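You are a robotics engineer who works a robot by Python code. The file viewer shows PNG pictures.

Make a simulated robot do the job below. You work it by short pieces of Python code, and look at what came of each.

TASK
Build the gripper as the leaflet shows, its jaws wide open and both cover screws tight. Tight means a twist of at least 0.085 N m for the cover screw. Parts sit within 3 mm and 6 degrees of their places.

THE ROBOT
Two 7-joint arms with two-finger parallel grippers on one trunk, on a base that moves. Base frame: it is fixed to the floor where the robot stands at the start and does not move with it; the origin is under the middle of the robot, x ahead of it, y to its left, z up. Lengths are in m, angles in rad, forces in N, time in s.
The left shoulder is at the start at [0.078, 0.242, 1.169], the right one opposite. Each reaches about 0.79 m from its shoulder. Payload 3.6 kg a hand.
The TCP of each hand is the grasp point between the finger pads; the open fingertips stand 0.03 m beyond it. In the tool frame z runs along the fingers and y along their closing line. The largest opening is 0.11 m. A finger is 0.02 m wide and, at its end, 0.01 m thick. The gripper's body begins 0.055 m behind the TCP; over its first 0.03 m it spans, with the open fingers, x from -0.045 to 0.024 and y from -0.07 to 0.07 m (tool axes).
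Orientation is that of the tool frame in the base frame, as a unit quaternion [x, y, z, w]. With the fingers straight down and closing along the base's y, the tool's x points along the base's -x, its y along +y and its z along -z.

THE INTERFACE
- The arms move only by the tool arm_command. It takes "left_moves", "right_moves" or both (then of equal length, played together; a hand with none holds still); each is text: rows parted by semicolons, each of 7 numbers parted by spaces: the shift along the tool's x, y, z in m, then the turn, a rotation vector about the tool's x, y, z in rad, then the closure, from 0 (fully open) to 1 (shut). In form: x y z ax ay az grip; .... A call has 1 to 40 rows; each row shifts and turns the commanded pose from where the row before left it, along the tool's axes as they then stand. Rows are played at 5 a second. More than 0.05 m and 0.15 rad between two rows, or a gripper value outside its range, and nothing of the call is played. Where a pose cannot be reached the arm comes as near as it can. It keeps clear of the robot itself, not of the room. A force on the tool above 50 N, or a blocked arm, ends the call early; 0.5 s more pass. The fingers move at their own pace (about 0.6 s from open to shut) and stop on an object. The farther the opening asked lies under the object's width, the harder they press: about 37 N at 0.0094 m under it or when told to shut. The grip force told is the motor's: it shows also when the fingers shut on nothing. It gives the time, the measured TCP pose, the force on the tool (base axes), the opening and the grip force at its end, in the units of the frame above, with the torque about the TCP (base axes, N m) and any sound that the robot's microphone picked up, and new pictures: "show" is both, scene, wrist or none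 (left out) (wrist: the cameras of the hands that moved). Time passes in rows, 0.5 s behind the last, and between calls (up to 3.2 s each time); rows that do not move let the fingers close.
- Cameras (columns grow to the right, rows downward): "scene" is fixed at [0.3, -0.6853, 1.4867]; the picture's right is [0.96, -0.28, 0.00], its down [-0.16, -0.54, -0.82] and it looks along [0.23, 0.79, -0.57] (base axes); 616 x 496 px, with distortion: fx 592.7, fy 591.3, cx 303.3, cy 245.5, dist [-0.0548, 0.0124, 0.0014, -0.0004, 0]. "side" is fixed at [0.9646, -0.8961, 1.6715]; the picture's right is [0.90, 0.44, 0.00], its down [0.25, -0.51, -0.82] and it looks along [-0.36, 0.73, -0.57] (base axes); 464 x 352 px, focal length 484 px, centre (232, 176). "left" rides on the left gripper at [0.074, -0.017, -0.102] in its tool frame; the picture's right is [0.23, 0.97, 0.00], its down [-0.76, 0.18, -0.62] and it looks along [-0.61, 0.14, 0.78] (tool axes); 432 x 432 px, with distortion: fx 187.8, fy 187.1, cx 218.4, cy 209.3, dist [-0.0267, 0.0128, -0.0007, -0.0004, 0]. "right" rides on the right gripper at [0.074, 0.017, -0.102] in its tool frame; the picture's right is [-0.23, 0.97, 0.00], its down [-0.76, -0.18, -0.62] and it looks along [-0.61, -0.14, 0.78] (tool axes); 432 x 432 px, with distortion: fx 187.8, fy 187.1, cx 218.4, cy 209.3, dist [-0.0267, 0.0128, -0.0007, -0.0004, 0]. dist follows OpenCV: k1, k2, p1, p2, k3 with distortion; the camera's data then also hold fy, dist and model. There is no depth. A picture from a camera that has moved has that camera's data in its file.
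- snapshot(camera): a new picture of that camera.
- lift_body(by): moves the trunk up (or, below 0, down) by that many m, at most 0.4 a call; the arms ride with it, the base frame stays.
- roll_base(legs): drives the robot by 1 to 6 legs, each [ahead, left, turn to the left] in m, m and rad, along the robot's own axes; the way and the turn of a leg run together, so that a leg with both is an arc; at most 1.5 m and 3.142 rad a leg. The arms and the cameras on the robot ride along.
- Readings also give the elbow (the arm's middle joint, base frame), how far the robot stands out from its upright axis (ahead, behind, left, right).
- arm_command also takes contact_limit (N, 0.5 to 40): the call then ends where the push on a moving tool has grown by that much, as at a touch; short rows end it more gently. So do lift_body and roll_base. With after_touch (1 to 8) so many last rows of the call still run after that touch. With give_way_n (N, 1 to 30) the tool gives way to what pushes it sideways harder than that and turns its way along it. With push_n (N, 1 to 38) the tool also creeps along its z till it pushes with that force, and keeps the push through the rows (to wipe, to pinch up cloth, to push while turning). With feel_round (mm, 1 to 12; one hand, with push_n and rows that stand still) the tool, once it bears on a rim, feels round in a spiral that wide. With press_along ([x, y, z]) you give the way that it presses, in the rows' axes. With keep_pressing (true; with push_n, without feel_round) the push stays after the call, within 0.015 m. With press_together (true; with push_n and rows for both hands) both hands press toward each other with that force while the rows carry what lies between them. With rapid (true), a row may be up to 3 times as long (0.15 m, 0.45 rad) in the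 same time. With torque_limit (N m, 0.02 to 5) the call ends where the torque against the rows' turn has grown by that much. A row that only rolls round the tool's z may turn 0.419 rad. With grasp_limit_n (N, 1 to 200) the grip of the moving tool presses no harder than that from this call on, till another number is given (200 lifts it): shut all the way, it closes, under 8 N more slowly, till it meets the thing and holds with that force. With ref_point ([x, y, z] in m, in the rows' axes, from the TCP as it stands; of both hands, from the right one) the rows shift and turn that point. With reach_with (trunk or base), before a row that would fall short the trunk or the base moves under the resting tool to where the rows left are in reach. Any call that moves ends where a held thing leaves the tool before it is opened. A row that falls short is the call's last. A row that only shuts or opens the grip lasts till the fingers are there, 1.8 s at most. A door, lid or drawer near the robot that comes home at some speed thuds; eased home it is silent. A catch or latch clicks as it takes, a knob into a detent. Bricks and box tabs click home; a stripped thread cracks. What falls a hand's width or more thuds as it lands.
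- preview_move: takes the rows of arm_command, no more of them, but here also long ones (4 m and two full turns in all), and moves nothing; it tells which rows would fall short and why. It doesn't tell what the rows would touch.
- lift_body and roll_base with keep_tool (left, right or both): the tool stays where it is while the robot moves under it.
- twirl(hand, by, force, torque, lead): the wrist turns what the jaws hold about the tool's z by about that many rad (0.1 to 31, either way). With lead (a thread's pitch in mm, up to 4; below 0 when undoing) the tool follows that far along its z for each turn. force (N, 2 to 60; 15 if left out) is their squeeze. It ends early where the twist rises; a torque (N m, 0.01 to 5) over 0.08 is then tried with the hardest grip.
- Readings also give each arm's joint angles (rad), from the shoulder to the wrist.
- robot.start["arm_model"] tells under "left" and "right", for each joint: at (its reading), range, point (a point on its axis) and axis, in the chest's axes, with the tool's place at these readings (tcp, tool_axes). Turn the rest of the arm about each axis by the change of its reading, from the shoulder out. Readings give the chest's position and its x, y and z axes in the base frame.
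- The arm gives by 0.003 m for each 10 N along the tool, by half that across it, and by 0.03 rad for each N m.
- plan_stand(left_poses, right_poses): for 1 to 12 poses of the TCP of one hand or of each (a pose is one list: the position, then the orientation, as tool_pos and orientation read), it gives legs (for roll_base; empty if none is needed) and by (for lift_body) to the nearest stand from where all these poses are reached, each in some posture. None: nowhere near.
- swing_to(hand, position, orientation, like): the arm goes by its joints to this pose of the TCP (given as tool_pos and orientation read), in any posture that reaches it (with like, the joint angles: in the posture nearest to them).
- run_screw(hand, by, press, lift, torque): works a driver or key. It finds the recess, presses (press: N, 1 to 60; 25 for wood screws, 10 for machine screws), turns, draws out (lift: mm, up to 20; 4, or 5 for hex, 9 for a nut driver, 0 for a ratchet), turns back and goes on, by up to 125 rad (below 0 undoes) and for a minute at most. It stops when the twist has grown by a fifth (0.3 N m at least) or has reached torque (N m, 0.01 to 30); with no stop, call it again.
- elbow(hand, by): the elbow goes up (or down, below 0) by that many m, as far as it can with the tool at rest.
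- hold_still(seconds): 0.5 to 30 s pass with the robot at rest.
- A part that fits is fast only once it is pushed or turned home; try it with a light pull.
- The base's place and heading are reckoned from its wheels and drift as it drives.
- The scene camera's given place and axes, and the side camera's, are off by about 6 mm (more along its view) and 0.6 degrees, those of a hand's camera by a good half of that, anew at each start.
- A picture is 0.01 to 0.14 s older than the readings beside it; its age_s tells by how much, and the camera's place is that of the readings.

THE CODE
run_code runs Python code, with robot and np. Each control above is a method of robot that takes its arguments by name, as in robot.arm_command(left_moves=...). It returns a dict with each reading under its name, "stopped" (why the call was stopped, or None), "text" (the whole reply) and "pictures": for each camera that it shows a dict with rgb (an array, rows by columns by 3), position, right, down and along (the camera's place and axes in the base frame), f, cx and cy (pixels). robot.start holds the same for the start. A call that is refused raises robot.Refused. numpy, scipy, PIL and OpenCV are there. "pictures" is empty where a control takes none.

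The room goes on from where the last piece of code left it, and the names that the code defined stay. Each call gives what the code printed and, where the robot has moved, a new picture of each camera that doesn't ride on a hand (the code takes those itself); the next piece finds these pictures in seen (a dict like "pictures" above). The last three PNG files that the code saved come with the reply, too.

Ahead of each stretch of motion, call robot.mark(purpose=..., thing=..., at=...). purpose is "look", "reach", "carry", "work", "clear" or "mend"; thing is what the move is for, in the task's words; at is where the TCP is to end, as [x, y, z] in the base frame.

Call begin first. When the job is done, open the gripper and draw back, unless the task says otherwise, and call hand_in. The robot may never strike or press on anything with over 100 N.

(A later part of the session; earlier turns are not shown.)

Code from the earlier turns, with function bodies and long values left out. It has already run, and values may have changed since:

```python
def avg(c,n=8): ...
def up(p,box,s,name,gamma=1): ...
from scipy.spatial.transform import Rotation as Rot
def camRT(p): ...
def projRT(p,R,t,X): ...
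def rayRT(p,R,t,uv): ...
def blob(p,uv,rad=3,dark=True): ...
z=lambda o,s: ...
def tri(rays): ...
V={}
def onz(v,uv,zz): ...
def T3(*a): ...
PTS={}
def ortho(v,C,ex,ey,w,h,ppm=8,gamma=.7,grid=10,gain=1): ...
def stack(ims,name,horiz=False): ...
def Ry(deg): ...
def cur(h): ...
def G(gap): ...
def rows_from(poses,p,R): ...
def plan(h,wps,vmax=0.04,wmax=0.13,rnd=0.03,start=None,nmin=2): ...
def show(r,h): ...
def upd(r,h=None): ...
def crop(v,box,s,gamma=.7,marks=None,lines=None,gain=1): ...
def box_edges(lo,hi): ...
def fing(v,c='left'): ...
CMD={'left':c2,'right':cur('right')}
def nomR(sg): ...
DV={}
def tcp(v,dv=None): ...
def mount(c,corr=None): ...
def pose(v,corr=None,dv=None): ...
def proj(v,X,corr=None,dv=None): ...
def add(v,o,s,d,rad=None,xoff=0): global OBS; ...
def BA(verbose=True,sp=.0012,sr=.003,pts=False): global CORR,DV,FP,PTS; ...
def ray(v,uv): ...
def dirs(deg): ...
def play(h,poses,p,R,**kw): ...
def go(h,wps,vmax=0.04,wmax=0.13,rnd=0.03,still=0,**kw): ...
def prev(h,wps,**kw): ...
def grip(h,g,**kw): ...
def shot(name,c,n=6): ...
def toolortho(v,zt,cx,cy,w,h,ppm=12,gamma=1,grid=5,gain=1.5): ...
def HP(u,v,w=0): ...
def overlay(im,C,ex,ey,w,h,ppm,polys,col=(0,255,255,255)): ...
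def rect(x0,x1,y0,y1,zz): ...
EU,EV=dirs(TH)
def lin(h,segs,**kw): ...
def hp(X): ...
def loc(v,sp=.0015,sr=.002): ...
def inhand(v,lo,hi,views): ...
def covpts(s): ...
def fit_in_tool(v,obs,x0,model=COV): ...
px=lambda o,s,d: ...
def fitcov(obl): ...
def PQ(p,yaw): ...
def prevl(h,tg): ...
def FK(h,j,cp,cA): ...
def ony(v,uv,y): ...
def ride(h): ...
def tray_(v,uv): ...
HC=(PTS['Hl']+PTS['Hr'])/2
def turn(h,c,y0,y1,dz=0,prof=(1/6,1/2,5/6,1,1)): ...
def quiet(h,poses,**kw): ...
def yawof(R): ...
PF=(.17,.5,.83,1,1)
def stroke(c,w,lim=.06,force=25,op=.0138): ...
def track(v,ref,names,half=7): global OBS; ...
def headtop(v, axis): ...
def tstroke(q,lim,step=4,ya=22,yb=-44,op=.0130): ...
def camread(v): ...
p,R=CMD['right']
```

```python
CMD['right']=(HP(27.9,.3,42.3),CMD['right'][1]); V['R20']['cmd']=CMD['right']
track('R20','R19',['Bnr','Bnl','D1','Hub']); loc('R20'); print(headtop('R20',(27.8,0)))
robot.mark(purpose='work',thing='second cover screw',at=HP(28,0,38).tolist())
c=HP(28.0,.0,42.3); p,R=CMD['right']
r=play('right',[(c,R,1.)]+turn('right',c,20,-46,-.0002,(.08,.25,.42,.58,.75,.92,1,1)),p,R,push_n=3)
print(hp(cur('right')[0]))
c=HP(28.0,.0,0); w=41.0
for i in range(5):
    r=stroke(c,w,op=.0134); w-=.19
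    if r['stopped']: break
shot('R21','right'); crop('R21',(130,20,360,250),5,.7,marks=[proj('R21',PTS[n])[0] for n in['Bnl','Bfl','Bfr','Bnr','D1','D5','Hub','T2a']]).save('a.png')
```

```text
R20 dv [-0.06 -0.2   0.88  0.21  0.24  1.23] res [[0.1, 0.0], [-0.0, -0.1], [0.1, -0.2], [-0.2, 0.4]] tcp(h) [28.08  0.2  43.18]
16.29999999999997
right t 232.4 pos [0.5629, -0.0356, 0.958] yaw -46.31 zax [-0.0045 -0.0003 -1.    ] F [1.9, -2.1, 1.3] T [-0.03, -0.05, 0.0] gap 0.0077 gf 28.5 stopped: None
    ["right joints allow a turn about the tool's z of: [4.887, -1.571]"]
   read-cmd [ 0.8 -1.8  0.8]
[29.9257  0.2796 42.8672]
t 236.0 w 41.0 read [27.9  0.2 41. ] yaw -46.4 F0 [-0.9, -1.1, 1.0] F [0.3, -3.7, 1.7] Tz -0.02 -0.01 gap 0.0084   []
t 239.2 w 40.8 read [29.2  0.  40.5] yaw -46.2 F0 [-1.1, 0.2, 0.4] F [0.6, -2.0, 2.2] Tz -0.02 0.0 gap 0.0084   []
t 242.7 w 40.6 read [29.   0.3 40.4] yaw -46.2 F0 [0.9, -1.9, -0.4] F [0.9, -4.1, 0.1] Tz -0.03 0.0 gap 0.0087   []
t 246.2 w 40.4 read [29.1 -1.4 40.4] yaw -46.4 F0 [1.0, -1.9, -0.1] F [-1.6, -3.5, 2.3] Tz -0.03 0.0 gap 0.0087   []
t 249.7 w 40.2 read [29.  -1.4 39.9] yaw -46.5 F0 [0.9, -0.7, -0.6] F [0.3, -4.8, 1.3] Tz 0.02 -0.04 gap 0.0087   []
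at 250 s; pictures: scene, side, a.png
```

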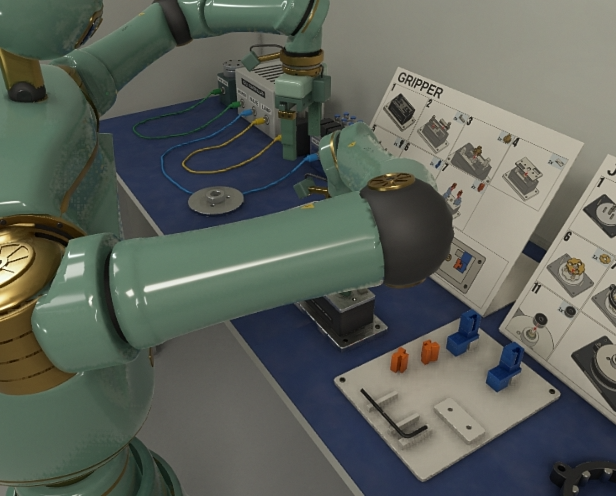

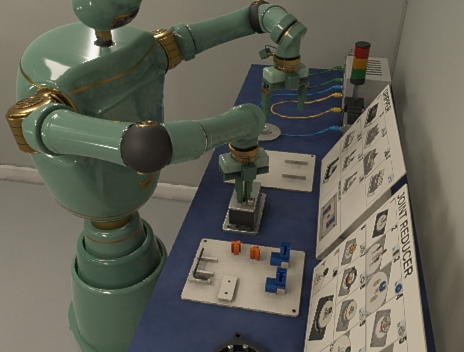

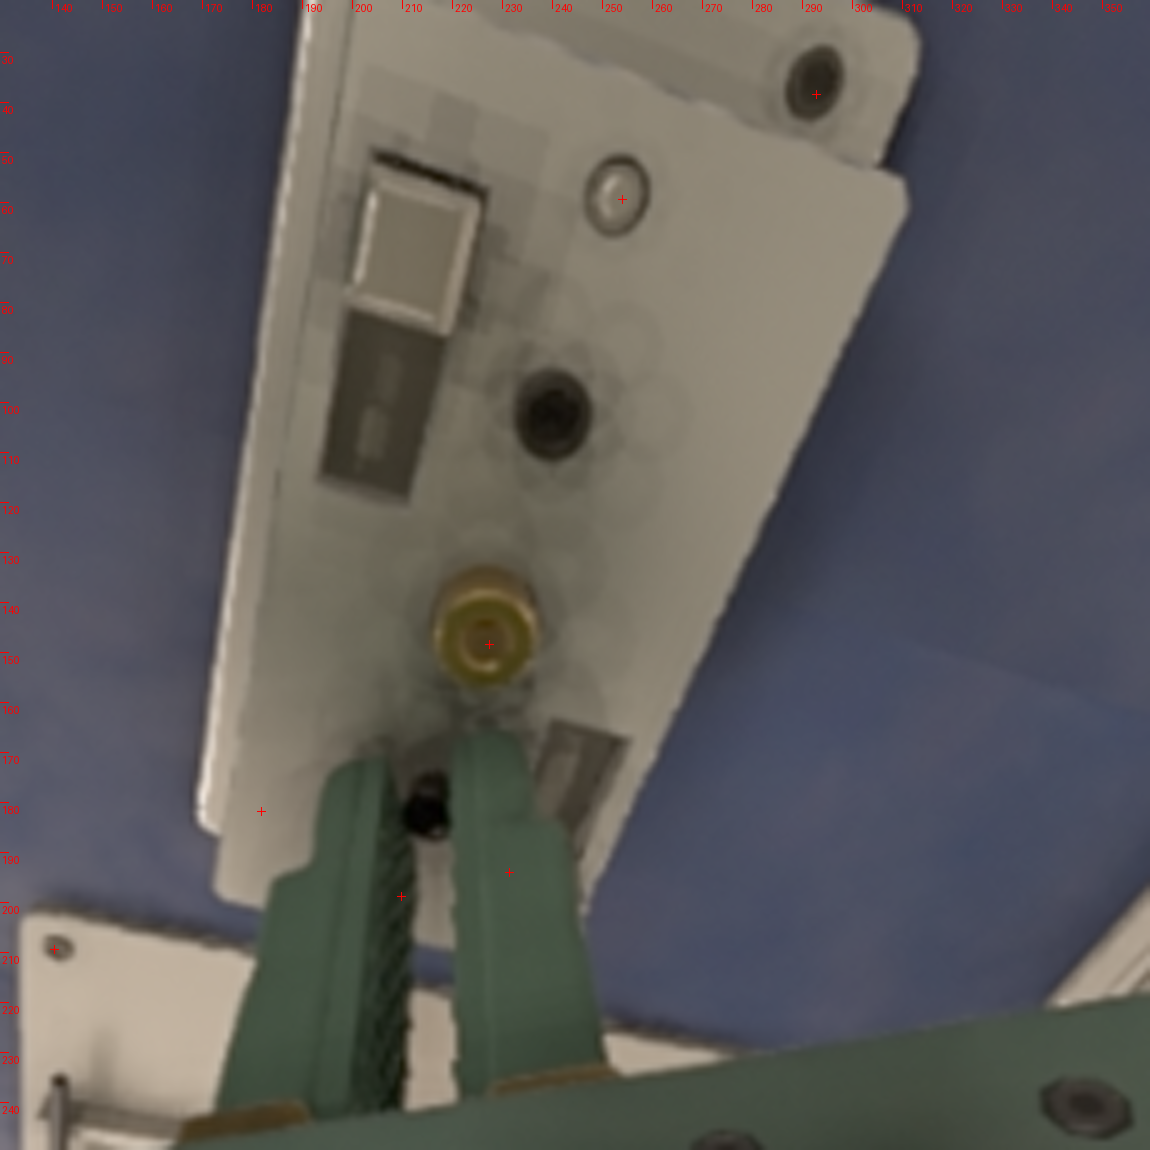

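```python
add('R21',(130,20),5,{'Bfl':(815,83),'D1':(617,195),'Hub':(486,642),'T2a':(59,947)})
loc('R21',.002,.004); camread('R21'); print(headtop('R21',(27.8,0)))
off=hp(tcp('R21')[0])[2]-hp(CMD['right'][0])[2]-.3; print('z offset',off)
c=HP(28.4,-.05,0); w=40.0-off
for i in range(22):
    r=stroke(c,w,op=.0132); w=max(37.9-off,w-.19)
    if r['stopped']: break
shot('R22','right'); stack([crop(v,(185,140,250,210),10,.6) for v in('R21','R22')],'a.png',True)
```

```text
R21 dv [ 0.33  0.18  0.21 -9.22 -0.66 -7.3 ] res [[0.0, 0.2], [-0.1, -0.2], [0.1, 0.1], [-0.1, -0.0]] tcp(h) [27.92  0.37 39.95]
R21 read [-1.1 -1.3  0.1] [-8.1  1.3 -9. ] cam [ 1.  -1.6 -0.4] [ -5.9   0.1 -11.2]
15.399999999999974
z offset -0.09362458084209208
t 253.8 w 40.1 read [29.2 -1.3 40.4] yaw -46.2 F0 [-1.0, 0.0, -0.3] F [-2.0, -1.0, 2.3] Tz 0.02 0.0 gap 0.0087   []
t 257.4 w 39.9 read [30.1 -0.3 39.8] yaw -46.3 F0 [0.4, 1.9, 0.8] F [1.3, 0.1, 0.8] Tz -0.05 0.01 gap 0.0088   []
t 261.0 w 39.7 read [28.4  0.4 40. ] yaw -46.0 F0 [1.1, 1.5, -1.3] F [0.0, -1.8, 0.3] Tz -0.02 0.03 gap 0.0089   []
t 264.6 w 39.5 read [28.5  0.1 40.7] yaw -46.2 F0 [1.7, 1.2, 1.6] F [-0.3, 2.8, 1.1] Tz -0.02 -0.04 gap 0.0089   []
t 268.2 w 39.3 read [28.2  0.  40.9] yaw -46.1 F0 [2.0, 1.3, 0.1] F [0.3, 2.9, 0.3] Tz 0.02 0.02 gap 0.0087   []
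t 271.9 w 39.1 read [27.9  0.8 41. ] yaw -46.0 F0 [-0.4, 2.4, 1.2] F [-1.1, -1.0, 3.3] Tz 0.02 0.0 gap 0.008   []
t 275.4 w 39.0 read [28.7  0.9 40.3] yaw -45.9 F0 [-1.4, 2.1, 0.8] F [-2.3, -1.9, 2.0] Tz -0.01 0.0 gap 0.0084   []
t 278.7 w 38.8 read [29.   0.  40.4] yaw -46.3 F0 [-1.2, 0.1, 1.9] F [1.1, -0.2, 1.7] Tz -0.03 -0.03 gap 0.0089   []
t 282.3 w 38.6 read [28.1 -0.8 37.9] yaw -46.3 F0 [-0.5, 2.0, 0.4] F [-2.2, 2.9, 0.1] Tz -0.02 0.01 gap 0.0085   []
t 286.6 w 38.4 read [28.7 -0.2 41.1] yaw -46.3 F0 [2.0, 1.3, 1.5] F [-1.4, -0.4, 4.0] Tz -0.03 0.02 gap 0.0076   []
t 290.1 w 38.2 read [29.1  0.2 38.8] yaw -45.9 F0 [1.4, -1.1, 0.9] F [0.8, -1.5, 0.3] Tz -0.05 0.04 gap 0.0084   []
t 293.4 w 38.0 read [28.3  0.1 39.4] yaw -46.2 F0 [-0.7, -0.6, -0.3] F [-0.7, 2.5, 1.3] Tz 0.0 0.0 gap 0.0086   []
t 296.8 w 38.0 read [27.5 -0.5 41.1] yaw -45.9 F0 [-0.4, 2.7, 0.9] F [-2.6, 3.2, 4.5] Tz 0.0 0.02 gap 0.0076   []
t 301.0 w 38.0 read [28.9 -0.8 39.8] yaw -46.3 F0 [0.8, -0.4, 0.5] F [1.7, -2.8, 2.4] Tz 0.03 -0.01 gap 0.0083   []
t 304.4 w 38.0 read [28.9 -0.6 39.8] yaw -46.4 F0 [-1.4, -0.2, -0.2] F [-2.6, -1.0, 0.9] Tz -0.02 -0.01 gap 0.0088   []
t 308.0 w 38.0 read [27.9 -0.1 39.9] yaw -46.3 F0 [-0.3, 2.7, -0.1] F [0.4, -2.1, 1.4] Tz -0.05 -0.01 gap 0.0079   []
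t 311.5 w 38.0 read [28.6  0.2 40.4] yaw -46.2 F0 [-1.3, 0.3, 0.6] F [-1.1, 3.8, 3.5] Tz 0.0 0.03 gap 0.0079   []
t 315.4 w 38.0 read [28.7  1.3 40.7] yaw -5.7 F0 [0.6, -1.9, 2.1] F [-1.2, -1.1, 2.2] Tz 0.01 0.0 gap 0.0079  stopped in row 3 (right hand): the torque grew by the amount asked; the commanded pose is now the measured one []
at 315 s; pictures: scene, side, a.png
```

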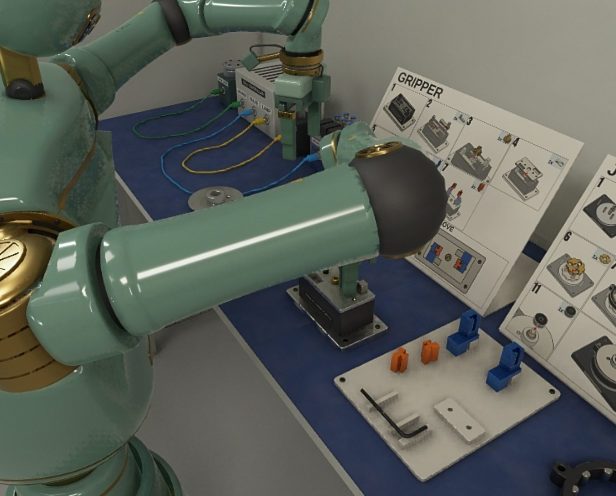

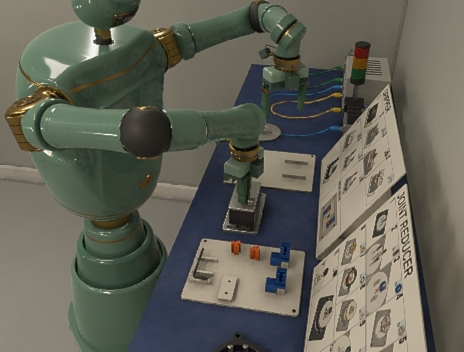

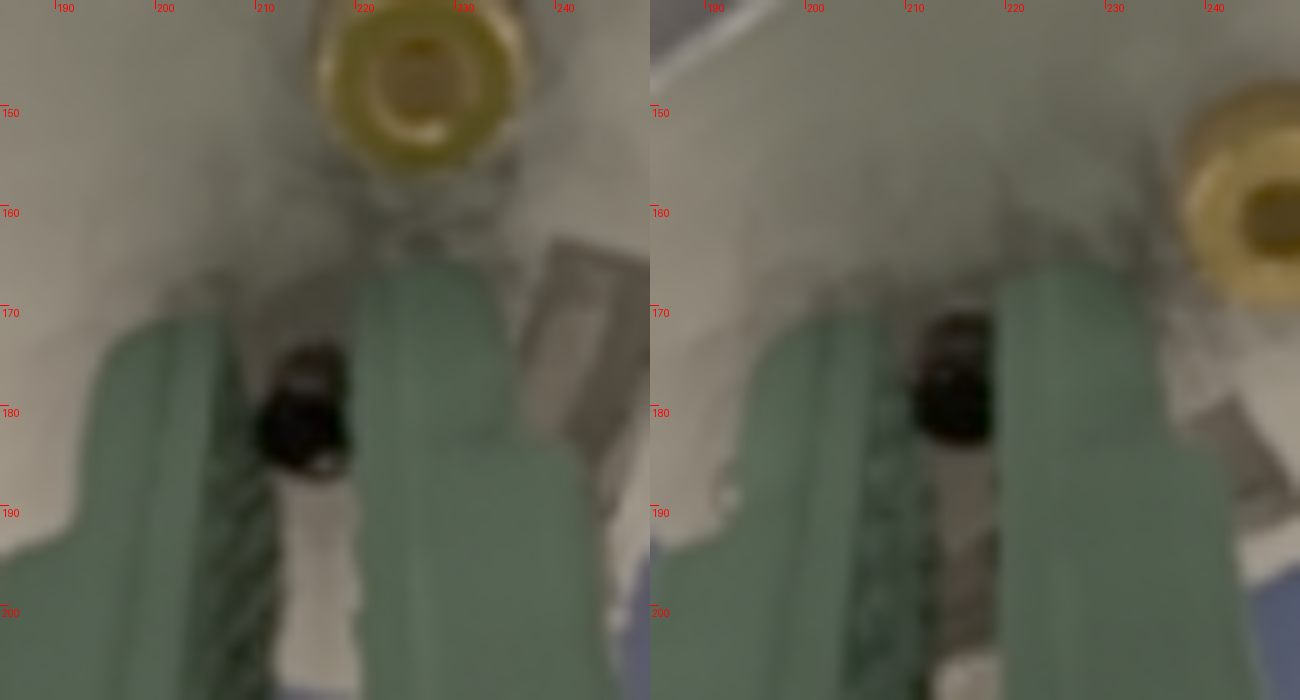

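```python
CMD['right']=(HP(28.3,.3,39.5),Ry(-5.7)); V['R22']['cmd']=CMD['right']
crop('R22',(130,20,360,250),5,.7,marks=[proj('R22',PTS[n])[0] for n in['Bnl','Bfl','Bfr','Bnr','D1','D5','Hub','T2a']]).save('a.png')
camread('R22')
```

```text
R22 read [ 1.1 -0.1  1.2] [-5.9  2.3 -0.5] cam [ 2.  -0.3  1.2] [-4.9 -0.7 -2.6]
at 315 s; pictures: a.png
```

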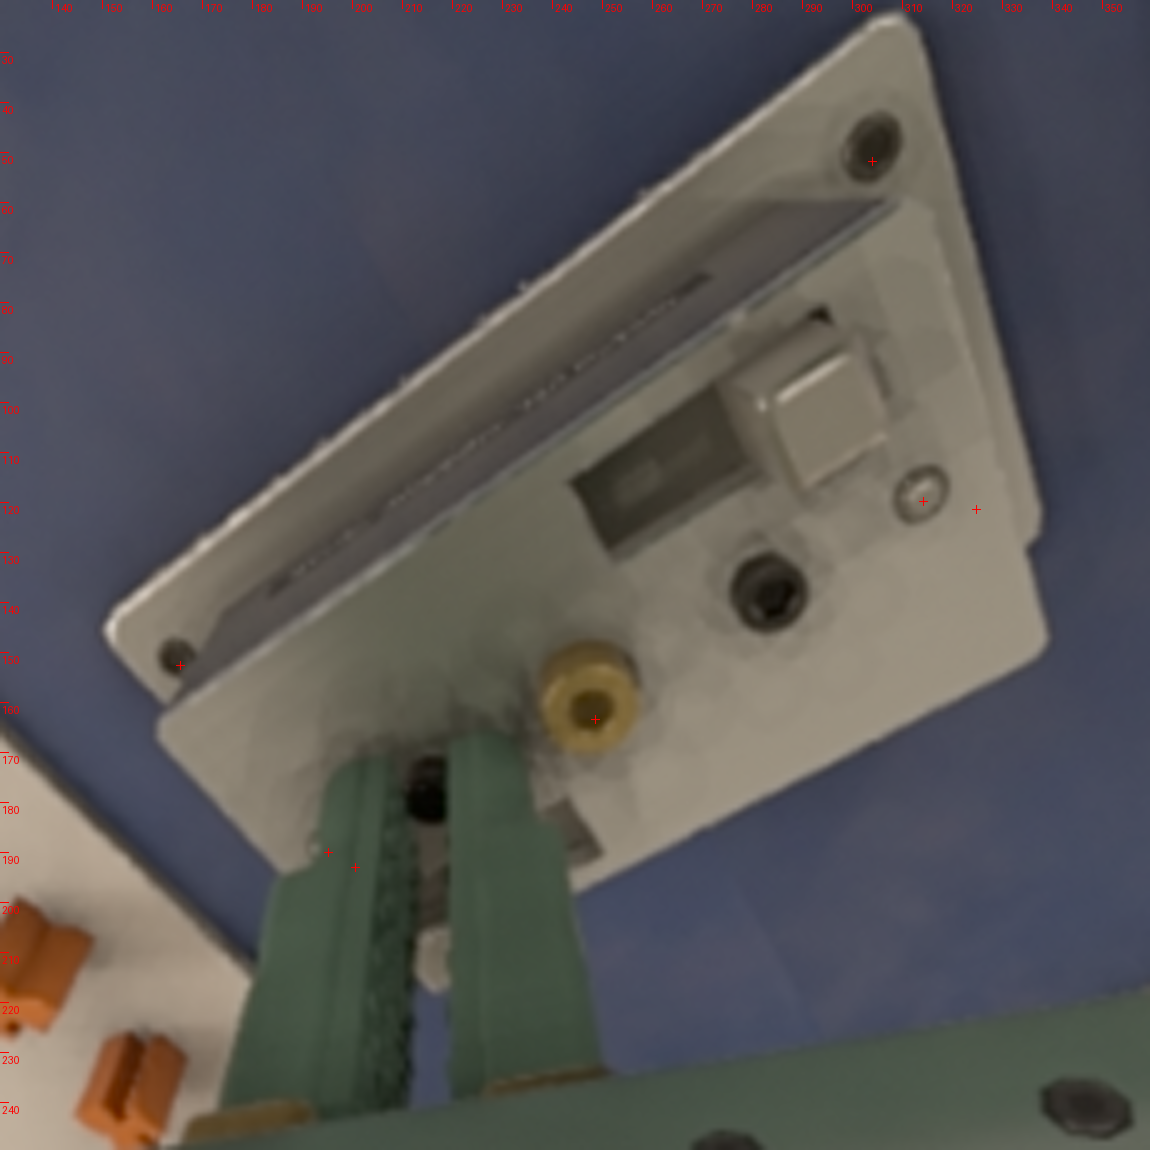

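```python
add('R22',(130,20),5,{'Bnl':(874,147),'D1':(921,494),'Hub':(592,709),'Bnr':(178,657)})
loc('R22',.002,.005); print(headtop('R22',(27.8,0)))
p,R=CMD['right']; k=DV['R22']; CMD['right']=(p+k[:3]*[1,1,1],Rot.from_rotvec((k[3:]+[-.0054,.0008,-.0015])/2)*R)
q=HP(28.0,.3,37.4); p,R=CMD['right']; go_=G(.0132)
r=quiet('right',[(p,R,go_),(q,Ry(8),go_),(q,Ry(20),go_),(q,Ry(20),go_),(q,Ry(20),go_),(q,Ry(20),1.)],grasp_limit_n=200); show(r,'right')
r=quiet('right',[(q,Ry(20-3*i),1.) for i in range(1,22)],torque_limit=.14); show(r,'right')
```

```text
R22 dv [ 1.25  0.28  0.64 -4.79 -5.2   0.9 ] res [[-0.1, 0.2], [0.2, -0.6], [-0.0, 0.3], [0.0, -0.1]] tcp(h) [28.35  1.58 40.14]
12.999999999999982
Traceback (most recent call last):
  File "code85", line 6, in <module>
    r=quiet('right',[(p,R,go_),(q,Ry(8),go_),(q,Ry(20),go_),(q,Ry(20),go_),(q,Ry(20),go_),(q,Ry(20),1.)],grasp_limit_n=200); show(r,'right')
  File "code62", line 5, in quiet
    p,R=CMD[h]; r=robot.arm_command(**{h+'_moves':rows_from(poses,p,R)},**kw); GR[h]=poses[-1][2]
                  ~~~~~~~~~~~~~~~~~^^^^^^^^^^^^^^^^^^^^^^^^^^^^^^^^^^^^^^^^^^
Refused: row 2 steps farther than a row can; nothing moved
at 315 s; pictures: scene, side
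```

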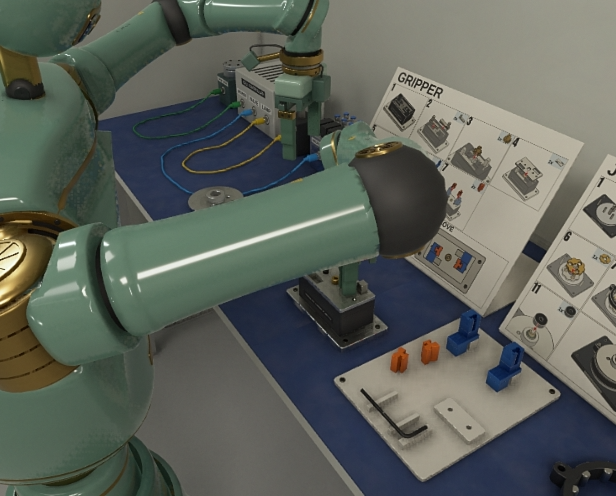

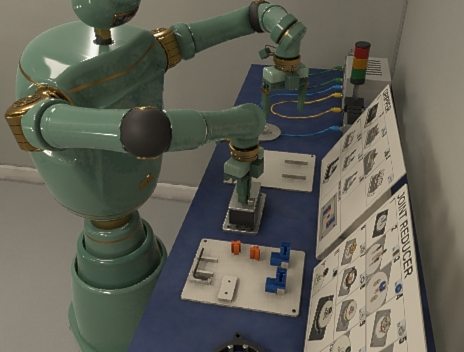

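```python
q=HP(28.0,.5,37.4); p,R=CMD['right']
r=quiet('right',[(p,R,go_),(q,Ry(1),go_),(q,Ry(12),go_),(q,Ry(20),go_),(q,Ry(20),go_),(q,Ry(20),go_),(q,Ry(20),1.)],grasp_limit_n=200); show(r,'right')
r=quiet('right',[(q,Ry(20-3*i),1.) for i in range(1,22)],torque_limit=.14); show(r,'right')
shot('R23','right'); stack([crop(v,(185,140,250,210),10,.6) for v in('R14','R23')],'a.png',True)
```

```text
right t 317.1 pos [0.5622, -0.0343, 0.9526] yaw 19.81 zax [-0.0023  0.0016 -1.    ] F [0.3, -0.7, 1.2] T [0.0, -0.03, 0.04] gap 0.0089 gf 36.2 stopped: None
    ["right joints allow a turn about the tool's z of: [5.934, -0.524]"]
right t 323.1 pos [0.5613, -0.0345, 0.9535] yaw -42.71 zax [-0.0033 -0.003  -1.    ] F [1.3, -1.5, -0.1] T [-0.03, -0.03, 0.1] gap 0.0087 gf 36.9 stopped: None
    ["right joints allow a turn about the tool's z of: [4.887, -1.571]"]
at 323 s; pictures: scene, side, a.png
```

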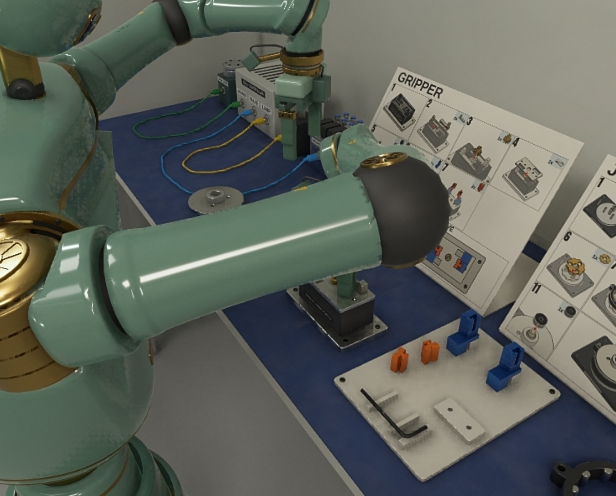

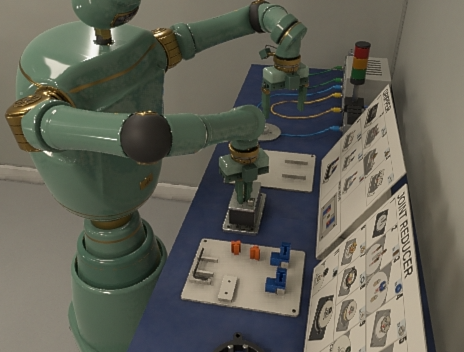

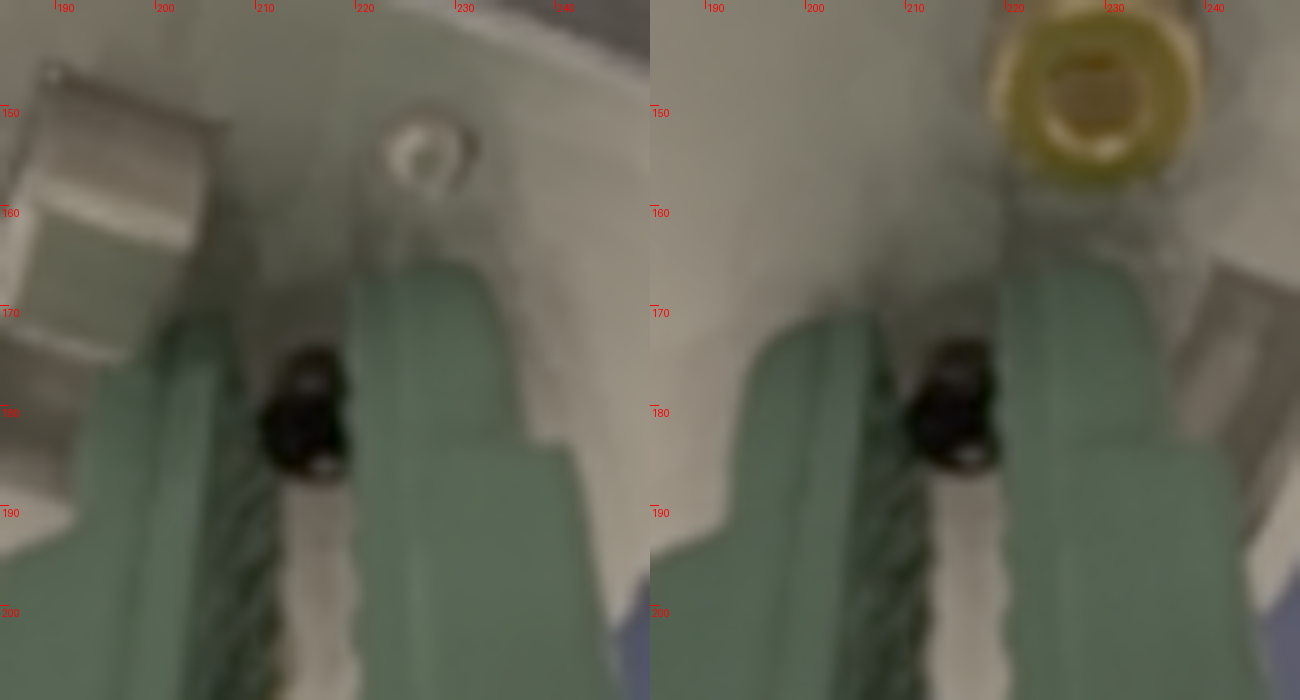

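```python
p,R=CMD['right']; y=yawof(R); go_=G(.0132); q=HP(28.1,.5,37.2)
r=quiet('right',[(p,R,go_)]+[(q,Ry(y+(18-y)*f),go_) for f in PF]+[(q,Ry(18),go_),(q,Ry(18),1.)],grasp_limit_n=200); show(r,'right')
r=quiet('right',[(q,Ry(18-3*i),1.) for i in range(1,21)],torque_limit=.12); show(r,'right')
y=yawof(cur('right')[1]); CMD['right']=(q,Ry(y))
```

```text
right t 325.3 pos [0.5632, -0.0341, 0.9531] yaw 18.06 zax [-0.0062  0.001  -1.    ] F [1.4, -0.7, 1.0] T [-0.01, 0.01, 0.05] gap 0.0087 gf 37.1 stopped: None
    ["right joints allow a turn about the tool's z of: [5.934, -0.524]"]
right t 330.7 pos [0.5632, -0.034, 0.953] yaw -41.58 zax [-0.0037  0.0014 -1.    ] F [2.2, 1.5, -0.6] T [0.0, 0.01, 0.09] gap 0.0086 gf 37.2 stopped: None
    ["right joints allow a turn about the tool's z of: [4.887, -1.571]"]
at 331 s; pictures: scene, side
```

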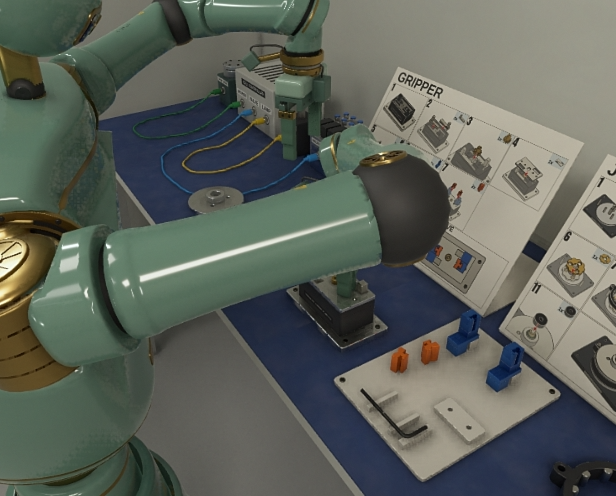

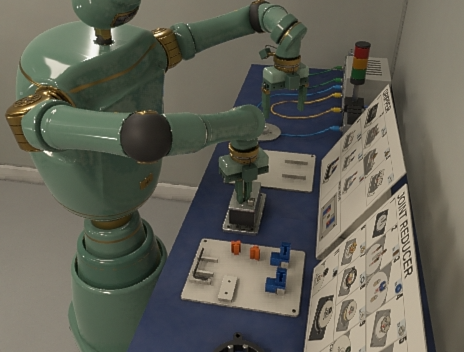

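```python
p,R=CMD['right']; y=yawof(R)
r=quiet('right',[(p,R,go_)]+[(q,Ry(y+(0-y)*f),go_) for f in (.2,.6,1,1,1)]+[(q,Ry(0),1.)],grasp_limit_n=200); show(r,'right')
y=0
for lim in(.04,.105,.12):
    r=quiet('right',[(q,Ry(y-3*i),1.) for i in range(1,6)],torque_limit=lim); print(lim,end=' '); show(r,'right')
    if not r['stopped']: break
    y=yawof(cur('right')[1]); CMD['right']=(q,Ry(y))
if r['stopped']:
    r=quiet('right',[(q,Ry(y-2.5*i),1.) for i in range(1,9)],torque_limit=.16); show(r,'right')
    if r['stopped']: CMD['right']=(q,Ry(yawof(cur('right')[1])))
shot('R24','right'); crop('R24',(130,20,360,250),5,.7,marks=[proj('R24',PTS[n])[0] for n in['Bnl','Bfl','Bfr','Bnr','D1','D5','Hub','T2a']]).save('a.png'); camread('R24')
```

```text
right t 332.7 pos [0.5627, -0.0344, 0.9537] yaw -0.46 zax [-0.004 -0.002 -1.   ] F [-0.7, 0.5, 1.5] T [-0.04, 0.0, 0.02] gap 0.0089 gf 37.0 stopped: None
    ["right joints allow a turn about the tool's z of: [5.585, -0.873]"]
0.04 right t 333.5 pos [0.5627, -0.0343, 0.9537] yaw -1.61 zax [-0.0081 -0.0039 -1.    ] F [-0.5, -1.5, -0.2] T [0.05, 0.01, -0.09] gap 0.0089 gf 37.2 stopped: stopped in row 2 (right hand): the torque grew by the amount asked; the commanded pose is now the measured one
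    ["right joints allow a turn about the tool's z of: [5.585, -0.873]", 'stopped in row 2 (right hand): the torque grew by the amount asked; the commanded pose is now the measured one']
0.105 right t 335.2 pos [0.5623, -0.0344, 0.9538] yaw -16.21 zax [-0.0062 -0.0011 -1.    ] F [0.0, -0.6, 0.5] T [-0.08, 0.0, -0.01] gap 0.0085 gf 36.6 stopped: None
    ["right joints allow a turn about the tool's z of: [5.411, -1.047]"]
R24 read [-0.3 -0.6  1.5] [-1.1  6.2  6.9] cam [ 0.2 -0.9 -0.4] [-2.4  5.   5.9]
at 335 s; pictures: scene, side, a.png
```

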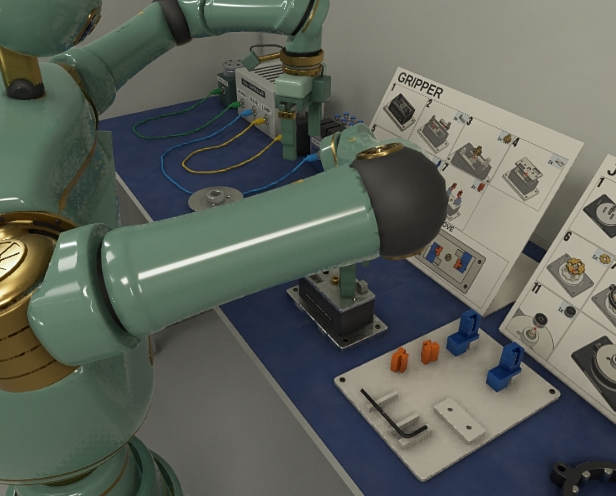

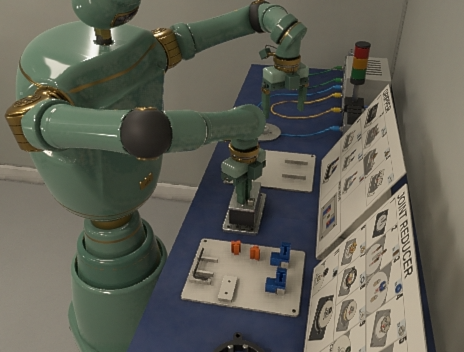

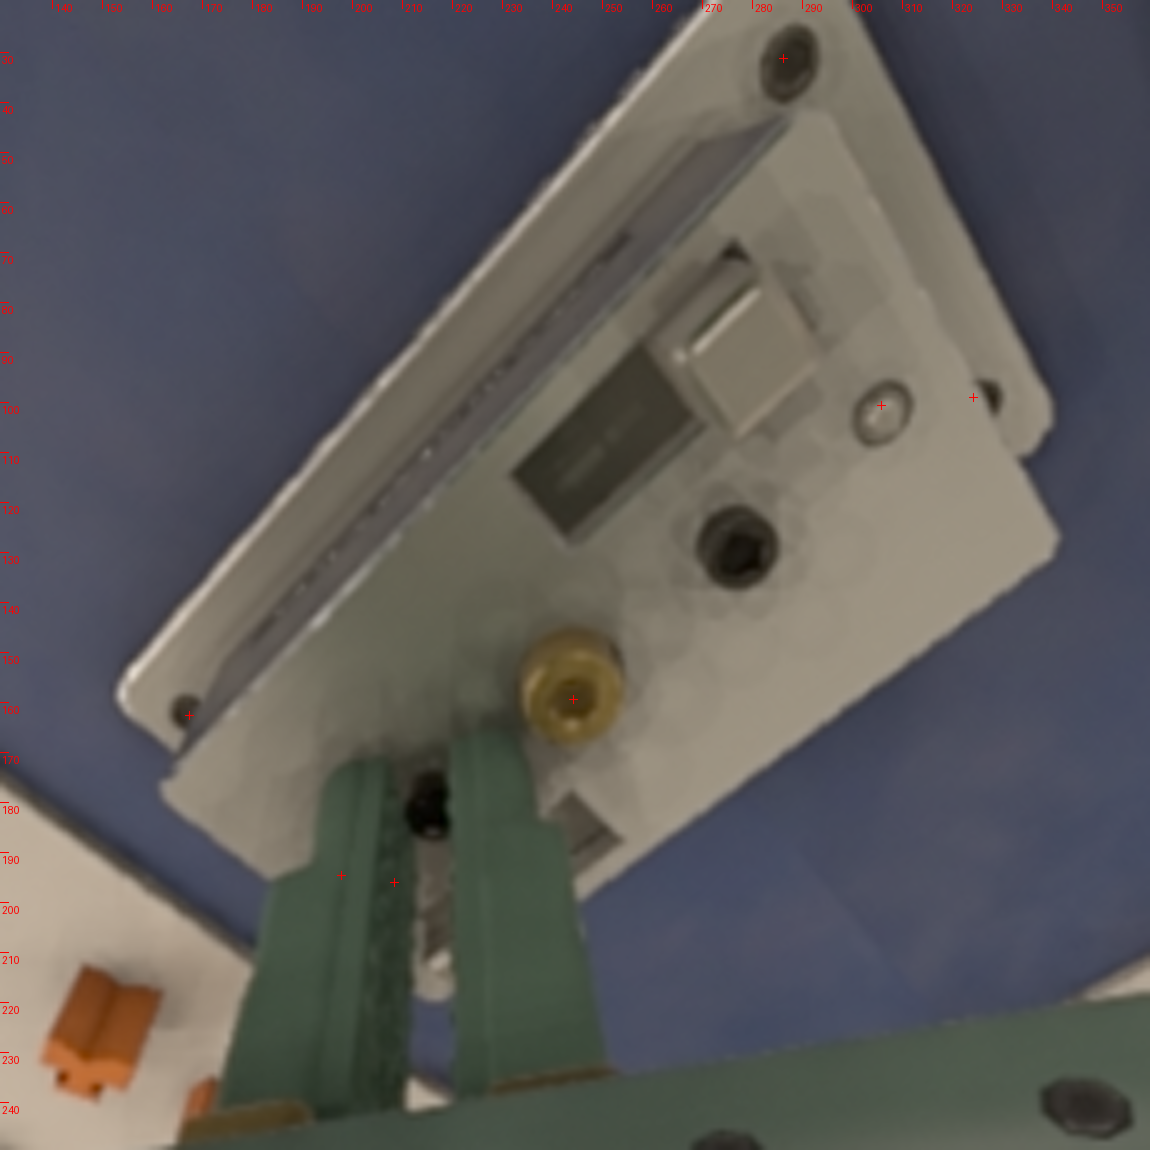

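```python
p,R=CMD['right']; y=yawof(R); T=[]
for k in range(4):
    r=quiet('right',[(p,Rot.from_euler('z',-(k*6+i)*.25,degrees=True)*R,1.) for i in range(1,7)]); T.append(r['right_torque'][2])
print(T)
T=[]
for i in range(8):
    r=robot.hold_still(seconds=.5); upd(r); T.append(r['right_torque'])
print(np.array(T)[:,2],np.mean(T,0),r['right_mean force'],r['right_finger_gap'])
```

```text
[0.01, 0.08, 0.07, 0.03]
[ 0.   -0.05  0.02  0.03  0.    0.   -0.03 -0.02] [ 0.0088  0.065  -0.0063] [-2.3, -0.23, 0.1] 0.0084
at 344 s; pictures: scene, side
```

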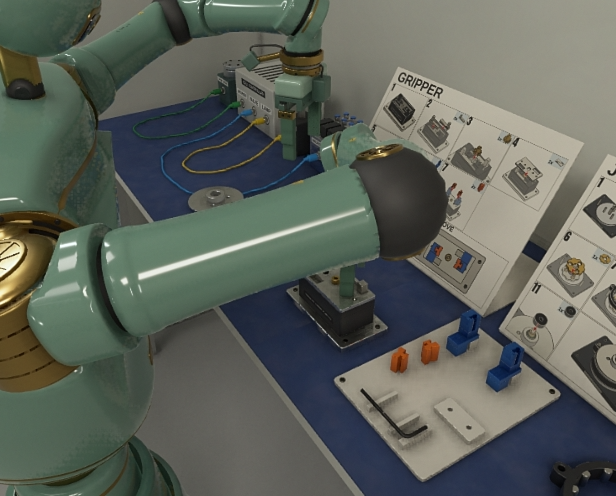

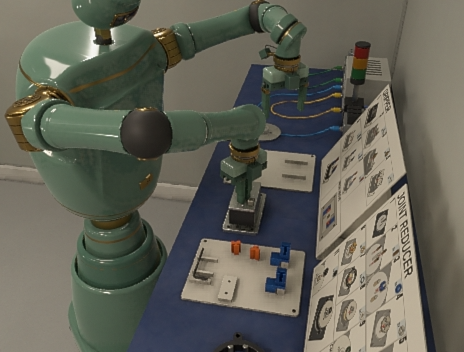

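```python
add('R24',(130,20),5,{'Bnl':(790,63),'D1':(883,412),'Hub':(576,698),'Bnr':(188,712)})
print(hp(PTS['Kd']),hp(PTS['Rl1']),hp(PTS['Rl2']),hp(PTS['T2a']))
kc=PTS['Kd'].copy(); kc[2]=.8805
C=kc+.0*EU+.015*EV
stack([ortho(v,C,EU,EV,150,70,7,.6,5,1.1) for v in['R2','R3','sc23']],'a.png')
stack([ortho(v,C,EU,EV,150,70,7,.6,5,1.1) for v in['R16','sd23','R1']],'b.png')
print(hp(C))
```

```text
[214.7003 -71.0447 -34.9744] [190.7089 -30.7232 -43.1626] [234.4338 -30.9972 -41.5459] [129.6014 -75.409  -48.973 ]
[214.7003 -56.0447 -34.6328]
at 344 s; pictures: a.png, b.png
```

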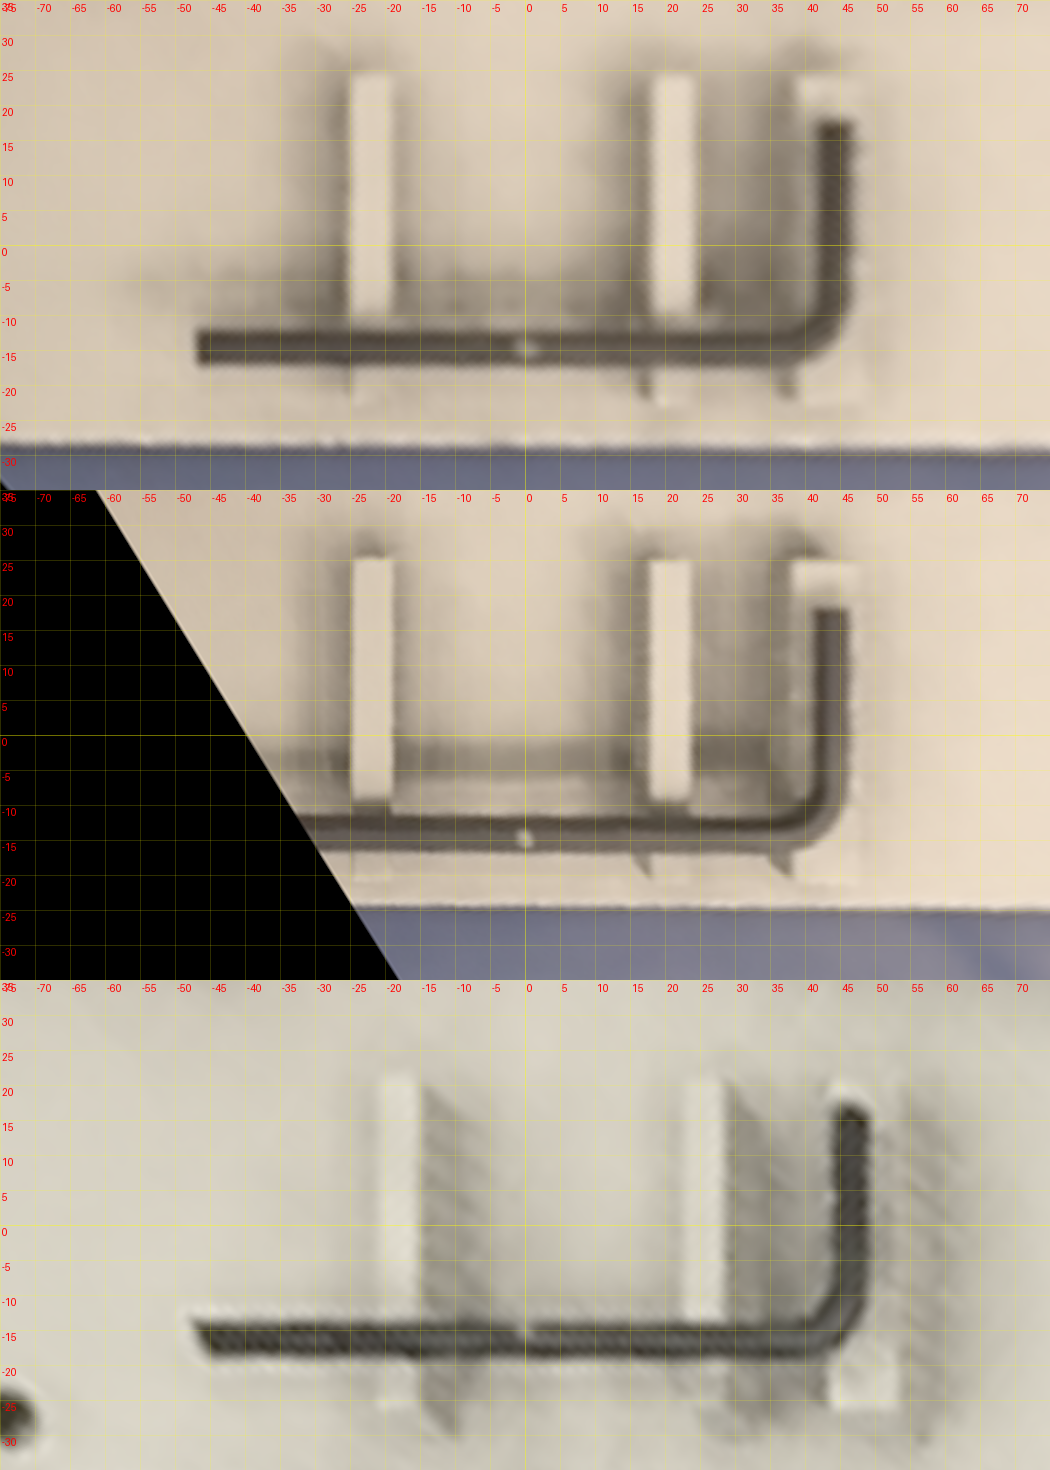

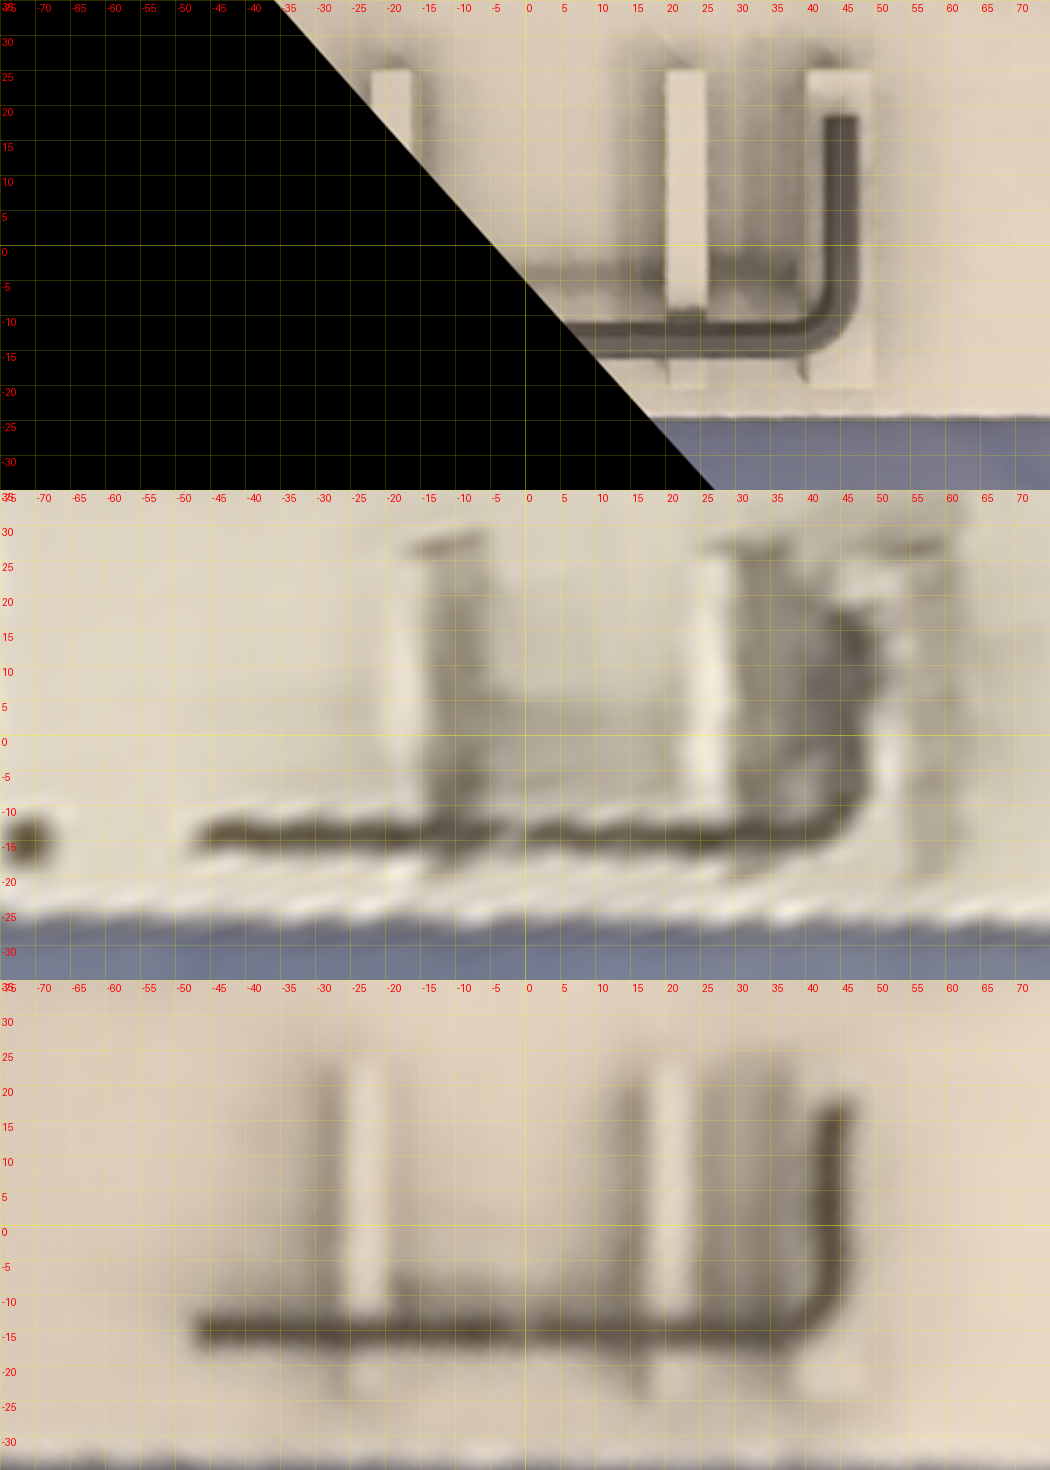

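```python
import inspect
print(list(V.keys()))
print({k:np.round(hp(v),1) for k,v in PTS.items()})
```

```text
['scene0', 'side0', 'left0', 'right0', 'L1', 'L2', 'L3', 'L4', 'L5', 'sc5', 'L6', 'sc6', 'L6b', 'L7', 'L8', 'sc8', 'L8b', 'L9', 'L10', 'L11', 'sc11', 'L12', 'sc12', 'L13', 'sc13', 'L14', 'sc14', 'L15', 'L16', 'sc16', 'L17', 'sc17', 'L18', 'sc18', 'L19', 'sc19', 'L20', 'sc20', 'sd20', 'L21', 'sc21', 'L22', 'sc22', 'sc23', 'sd23', 'L23', 'R1', 'R2', 'R3', 'R4', 'sd24', 'R5', 'R6', 'sd25', 'R7', 'sd26', 'R8', 'sd27', 'R9', 'R10', 'R11', 'R12', 'R13', 'R14', 'R15', 'R16', 'R17', 'R18', 'R19', 'R20', 'R21', 'R22', 'R23', 'R24']
{'Bfr': array([ 71.9,  29.7, -45. ]), 'Bnl': array([-72.2, -29. , -45.1]), 'Bnr': array([ 71.5, -29.6, -45. ]), 'Hl': array([-27.9,   0.1,  -0. ]), 'Hr': array([27.9, -0.1,  0. ]), 'T1a': array([-130.8,  -74.2,  -49. ]), 'T1b': array([-299.9,  156.9,  -48.9]), 'T2a': array([129.6, -75.4, -49. ]), 'T2b': array([301.4, 154. , -49. ]), 'Bfl': array([-72. ,  30.6, -44.9]), 'C1': array([-250.2,   -3.5,  -41.9]), 'C2': array([-249.9,   18.2,  -39.2]), 'C3': array([-249.6,   46.1,  -36. ]), 'C4': array([-249.1,   73.9,  -31.8]), 'C5': array([-249. ,   95.7,  -28.8]), 'Pin': array([-166.7,   10.6,  -26.1]), 'S1a': array([-236.3,   -0.3,  -42. ]), 'S1b': array([-235.8,   35.3,  -38.1]), 'S1c': array([-222.2,   34.4,  -37. ]), 'S1d': array([-222.6,   -0.1,  -42.7]), 'S2a': array([-276.4,   58.5,  -35.6]), 'S2b': array([-276.7,   92.6,  -29.1]), 'S2c': array([-262.8,   91.7,  -28.3]), 'S2d': array([-263.3,   57.2,  -34.2]), 'K1': array([-35.9,   9.6,  -0.1]), 'K2': array([-36.3,  27.8,  -0.1]), 'K3': array([ 36. , -27.5,  -0.1]), 'K4': array([36. , -9.5, -0.1]), 'K5': array([-50.5,  -8.2,  -0.2]), 'K6': array([-50.5, -27.4,   0. ]), 'D2': array([-28.9,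   0.4,   6.5]), 'D4': array([27.5,  0.1,  6.5]), 'Hub': array([-0. ,  0.4, 13.7]), 'Sc1': array([253.2,   8.9, -30. ]), 'Sc2': array([287. ,   8.8, -30. ]), 'Bk': array([236.5,  21.7, -36.4]), 'J1a': array([181.2,  89.5, -49.3]), 'J1b': array([159.7,  89.8, -49.3]), 'J2a': array([261.5,  89.7, -49.3]), 'J2b': array([240.4,  89.1, -49.3]), 'Kd': array([214.7, -71. , -35. ]), 'P1a': array([143.3,  13.5, -21.3]), 'P1b': array([152.2,  16.3, -21.4]), 'P2a': array([171.6,  62.5, -21.4]), 'P2b': array([162. ,  63.2, -21.4]), 'P2c': array([154.3,  59.1, -21.4]), 'Rl1': array([190.7, -30.7, -43.2]), 'Rl2': array([234.4, -31. , -41.5]), 'D1': array([-50.6,   0.6,   6.4]), 'D5': array([49.7, -0.1,  6.5])}
at 344 s; pictures: none, as the robot has not moved
```

```python
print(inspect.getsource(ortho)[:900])
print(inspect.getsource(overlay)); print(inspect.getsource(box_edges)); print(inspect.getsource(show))
shot('sc30','scene',6); shot('sd30','side',6)
crop('sc30',(0,0,616,496),2).save('a.png'); crop('sd30',(0,0,464,352),2.5).save('b.png'); crop('R24',(0,0,432,432),2.4).save('c.png')
```

```text
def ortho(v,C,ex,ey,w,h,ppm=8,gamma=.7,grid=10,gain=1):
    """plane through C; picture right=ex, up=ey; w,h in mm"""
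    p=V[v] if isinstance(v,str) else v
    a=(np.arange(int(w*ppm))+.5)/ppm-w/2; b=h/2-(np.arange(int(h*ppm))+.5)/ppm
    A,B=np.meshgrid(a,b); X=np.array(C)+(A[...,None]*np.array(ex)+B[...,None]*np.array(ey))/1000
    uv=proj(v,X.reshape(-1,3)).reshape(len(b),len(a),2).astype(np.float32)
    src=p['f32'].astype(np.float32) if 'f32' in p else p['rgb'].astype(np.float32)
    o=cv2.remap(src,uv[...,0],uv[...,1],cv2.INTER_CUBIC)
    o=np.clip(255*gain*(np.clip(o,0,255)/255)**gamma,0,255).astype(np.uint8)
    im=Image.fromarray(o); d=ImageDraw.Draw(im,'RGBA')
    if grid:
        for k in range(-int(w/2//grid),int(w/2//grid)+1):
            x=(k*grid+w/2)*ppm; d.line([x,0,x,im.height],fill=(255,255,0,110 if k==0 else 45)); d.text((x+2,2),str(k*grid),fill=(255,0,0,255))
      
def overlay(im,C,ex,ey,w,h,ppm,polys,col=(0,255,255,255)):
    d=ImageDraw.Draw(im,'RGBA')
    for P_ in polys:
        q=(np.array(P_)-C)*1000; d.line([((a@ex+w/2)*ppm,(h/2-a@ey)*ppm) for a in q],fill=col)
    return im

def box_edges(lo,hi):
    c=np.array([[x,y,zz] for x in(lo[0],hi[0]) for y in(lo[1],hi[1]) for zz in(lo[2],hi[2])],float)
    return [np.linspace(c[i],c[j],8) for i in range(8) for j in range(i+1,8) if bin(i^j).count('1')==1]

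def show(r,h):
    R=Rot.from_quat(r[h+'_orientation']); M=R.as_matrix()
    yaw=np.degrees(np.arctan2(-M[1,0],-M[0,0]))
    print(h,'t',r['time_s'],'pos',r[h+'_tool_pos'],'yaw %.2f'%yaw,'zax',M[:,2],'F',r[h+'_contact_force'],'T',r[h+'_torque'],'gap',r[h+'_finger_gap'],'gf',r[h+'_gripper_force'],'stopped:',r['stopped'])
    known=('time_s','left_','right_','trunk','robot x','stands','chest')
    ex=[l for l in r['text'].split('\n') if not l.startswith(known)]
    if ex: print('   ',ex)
at 344 s; pictures: a.png, b.png, c.png
```

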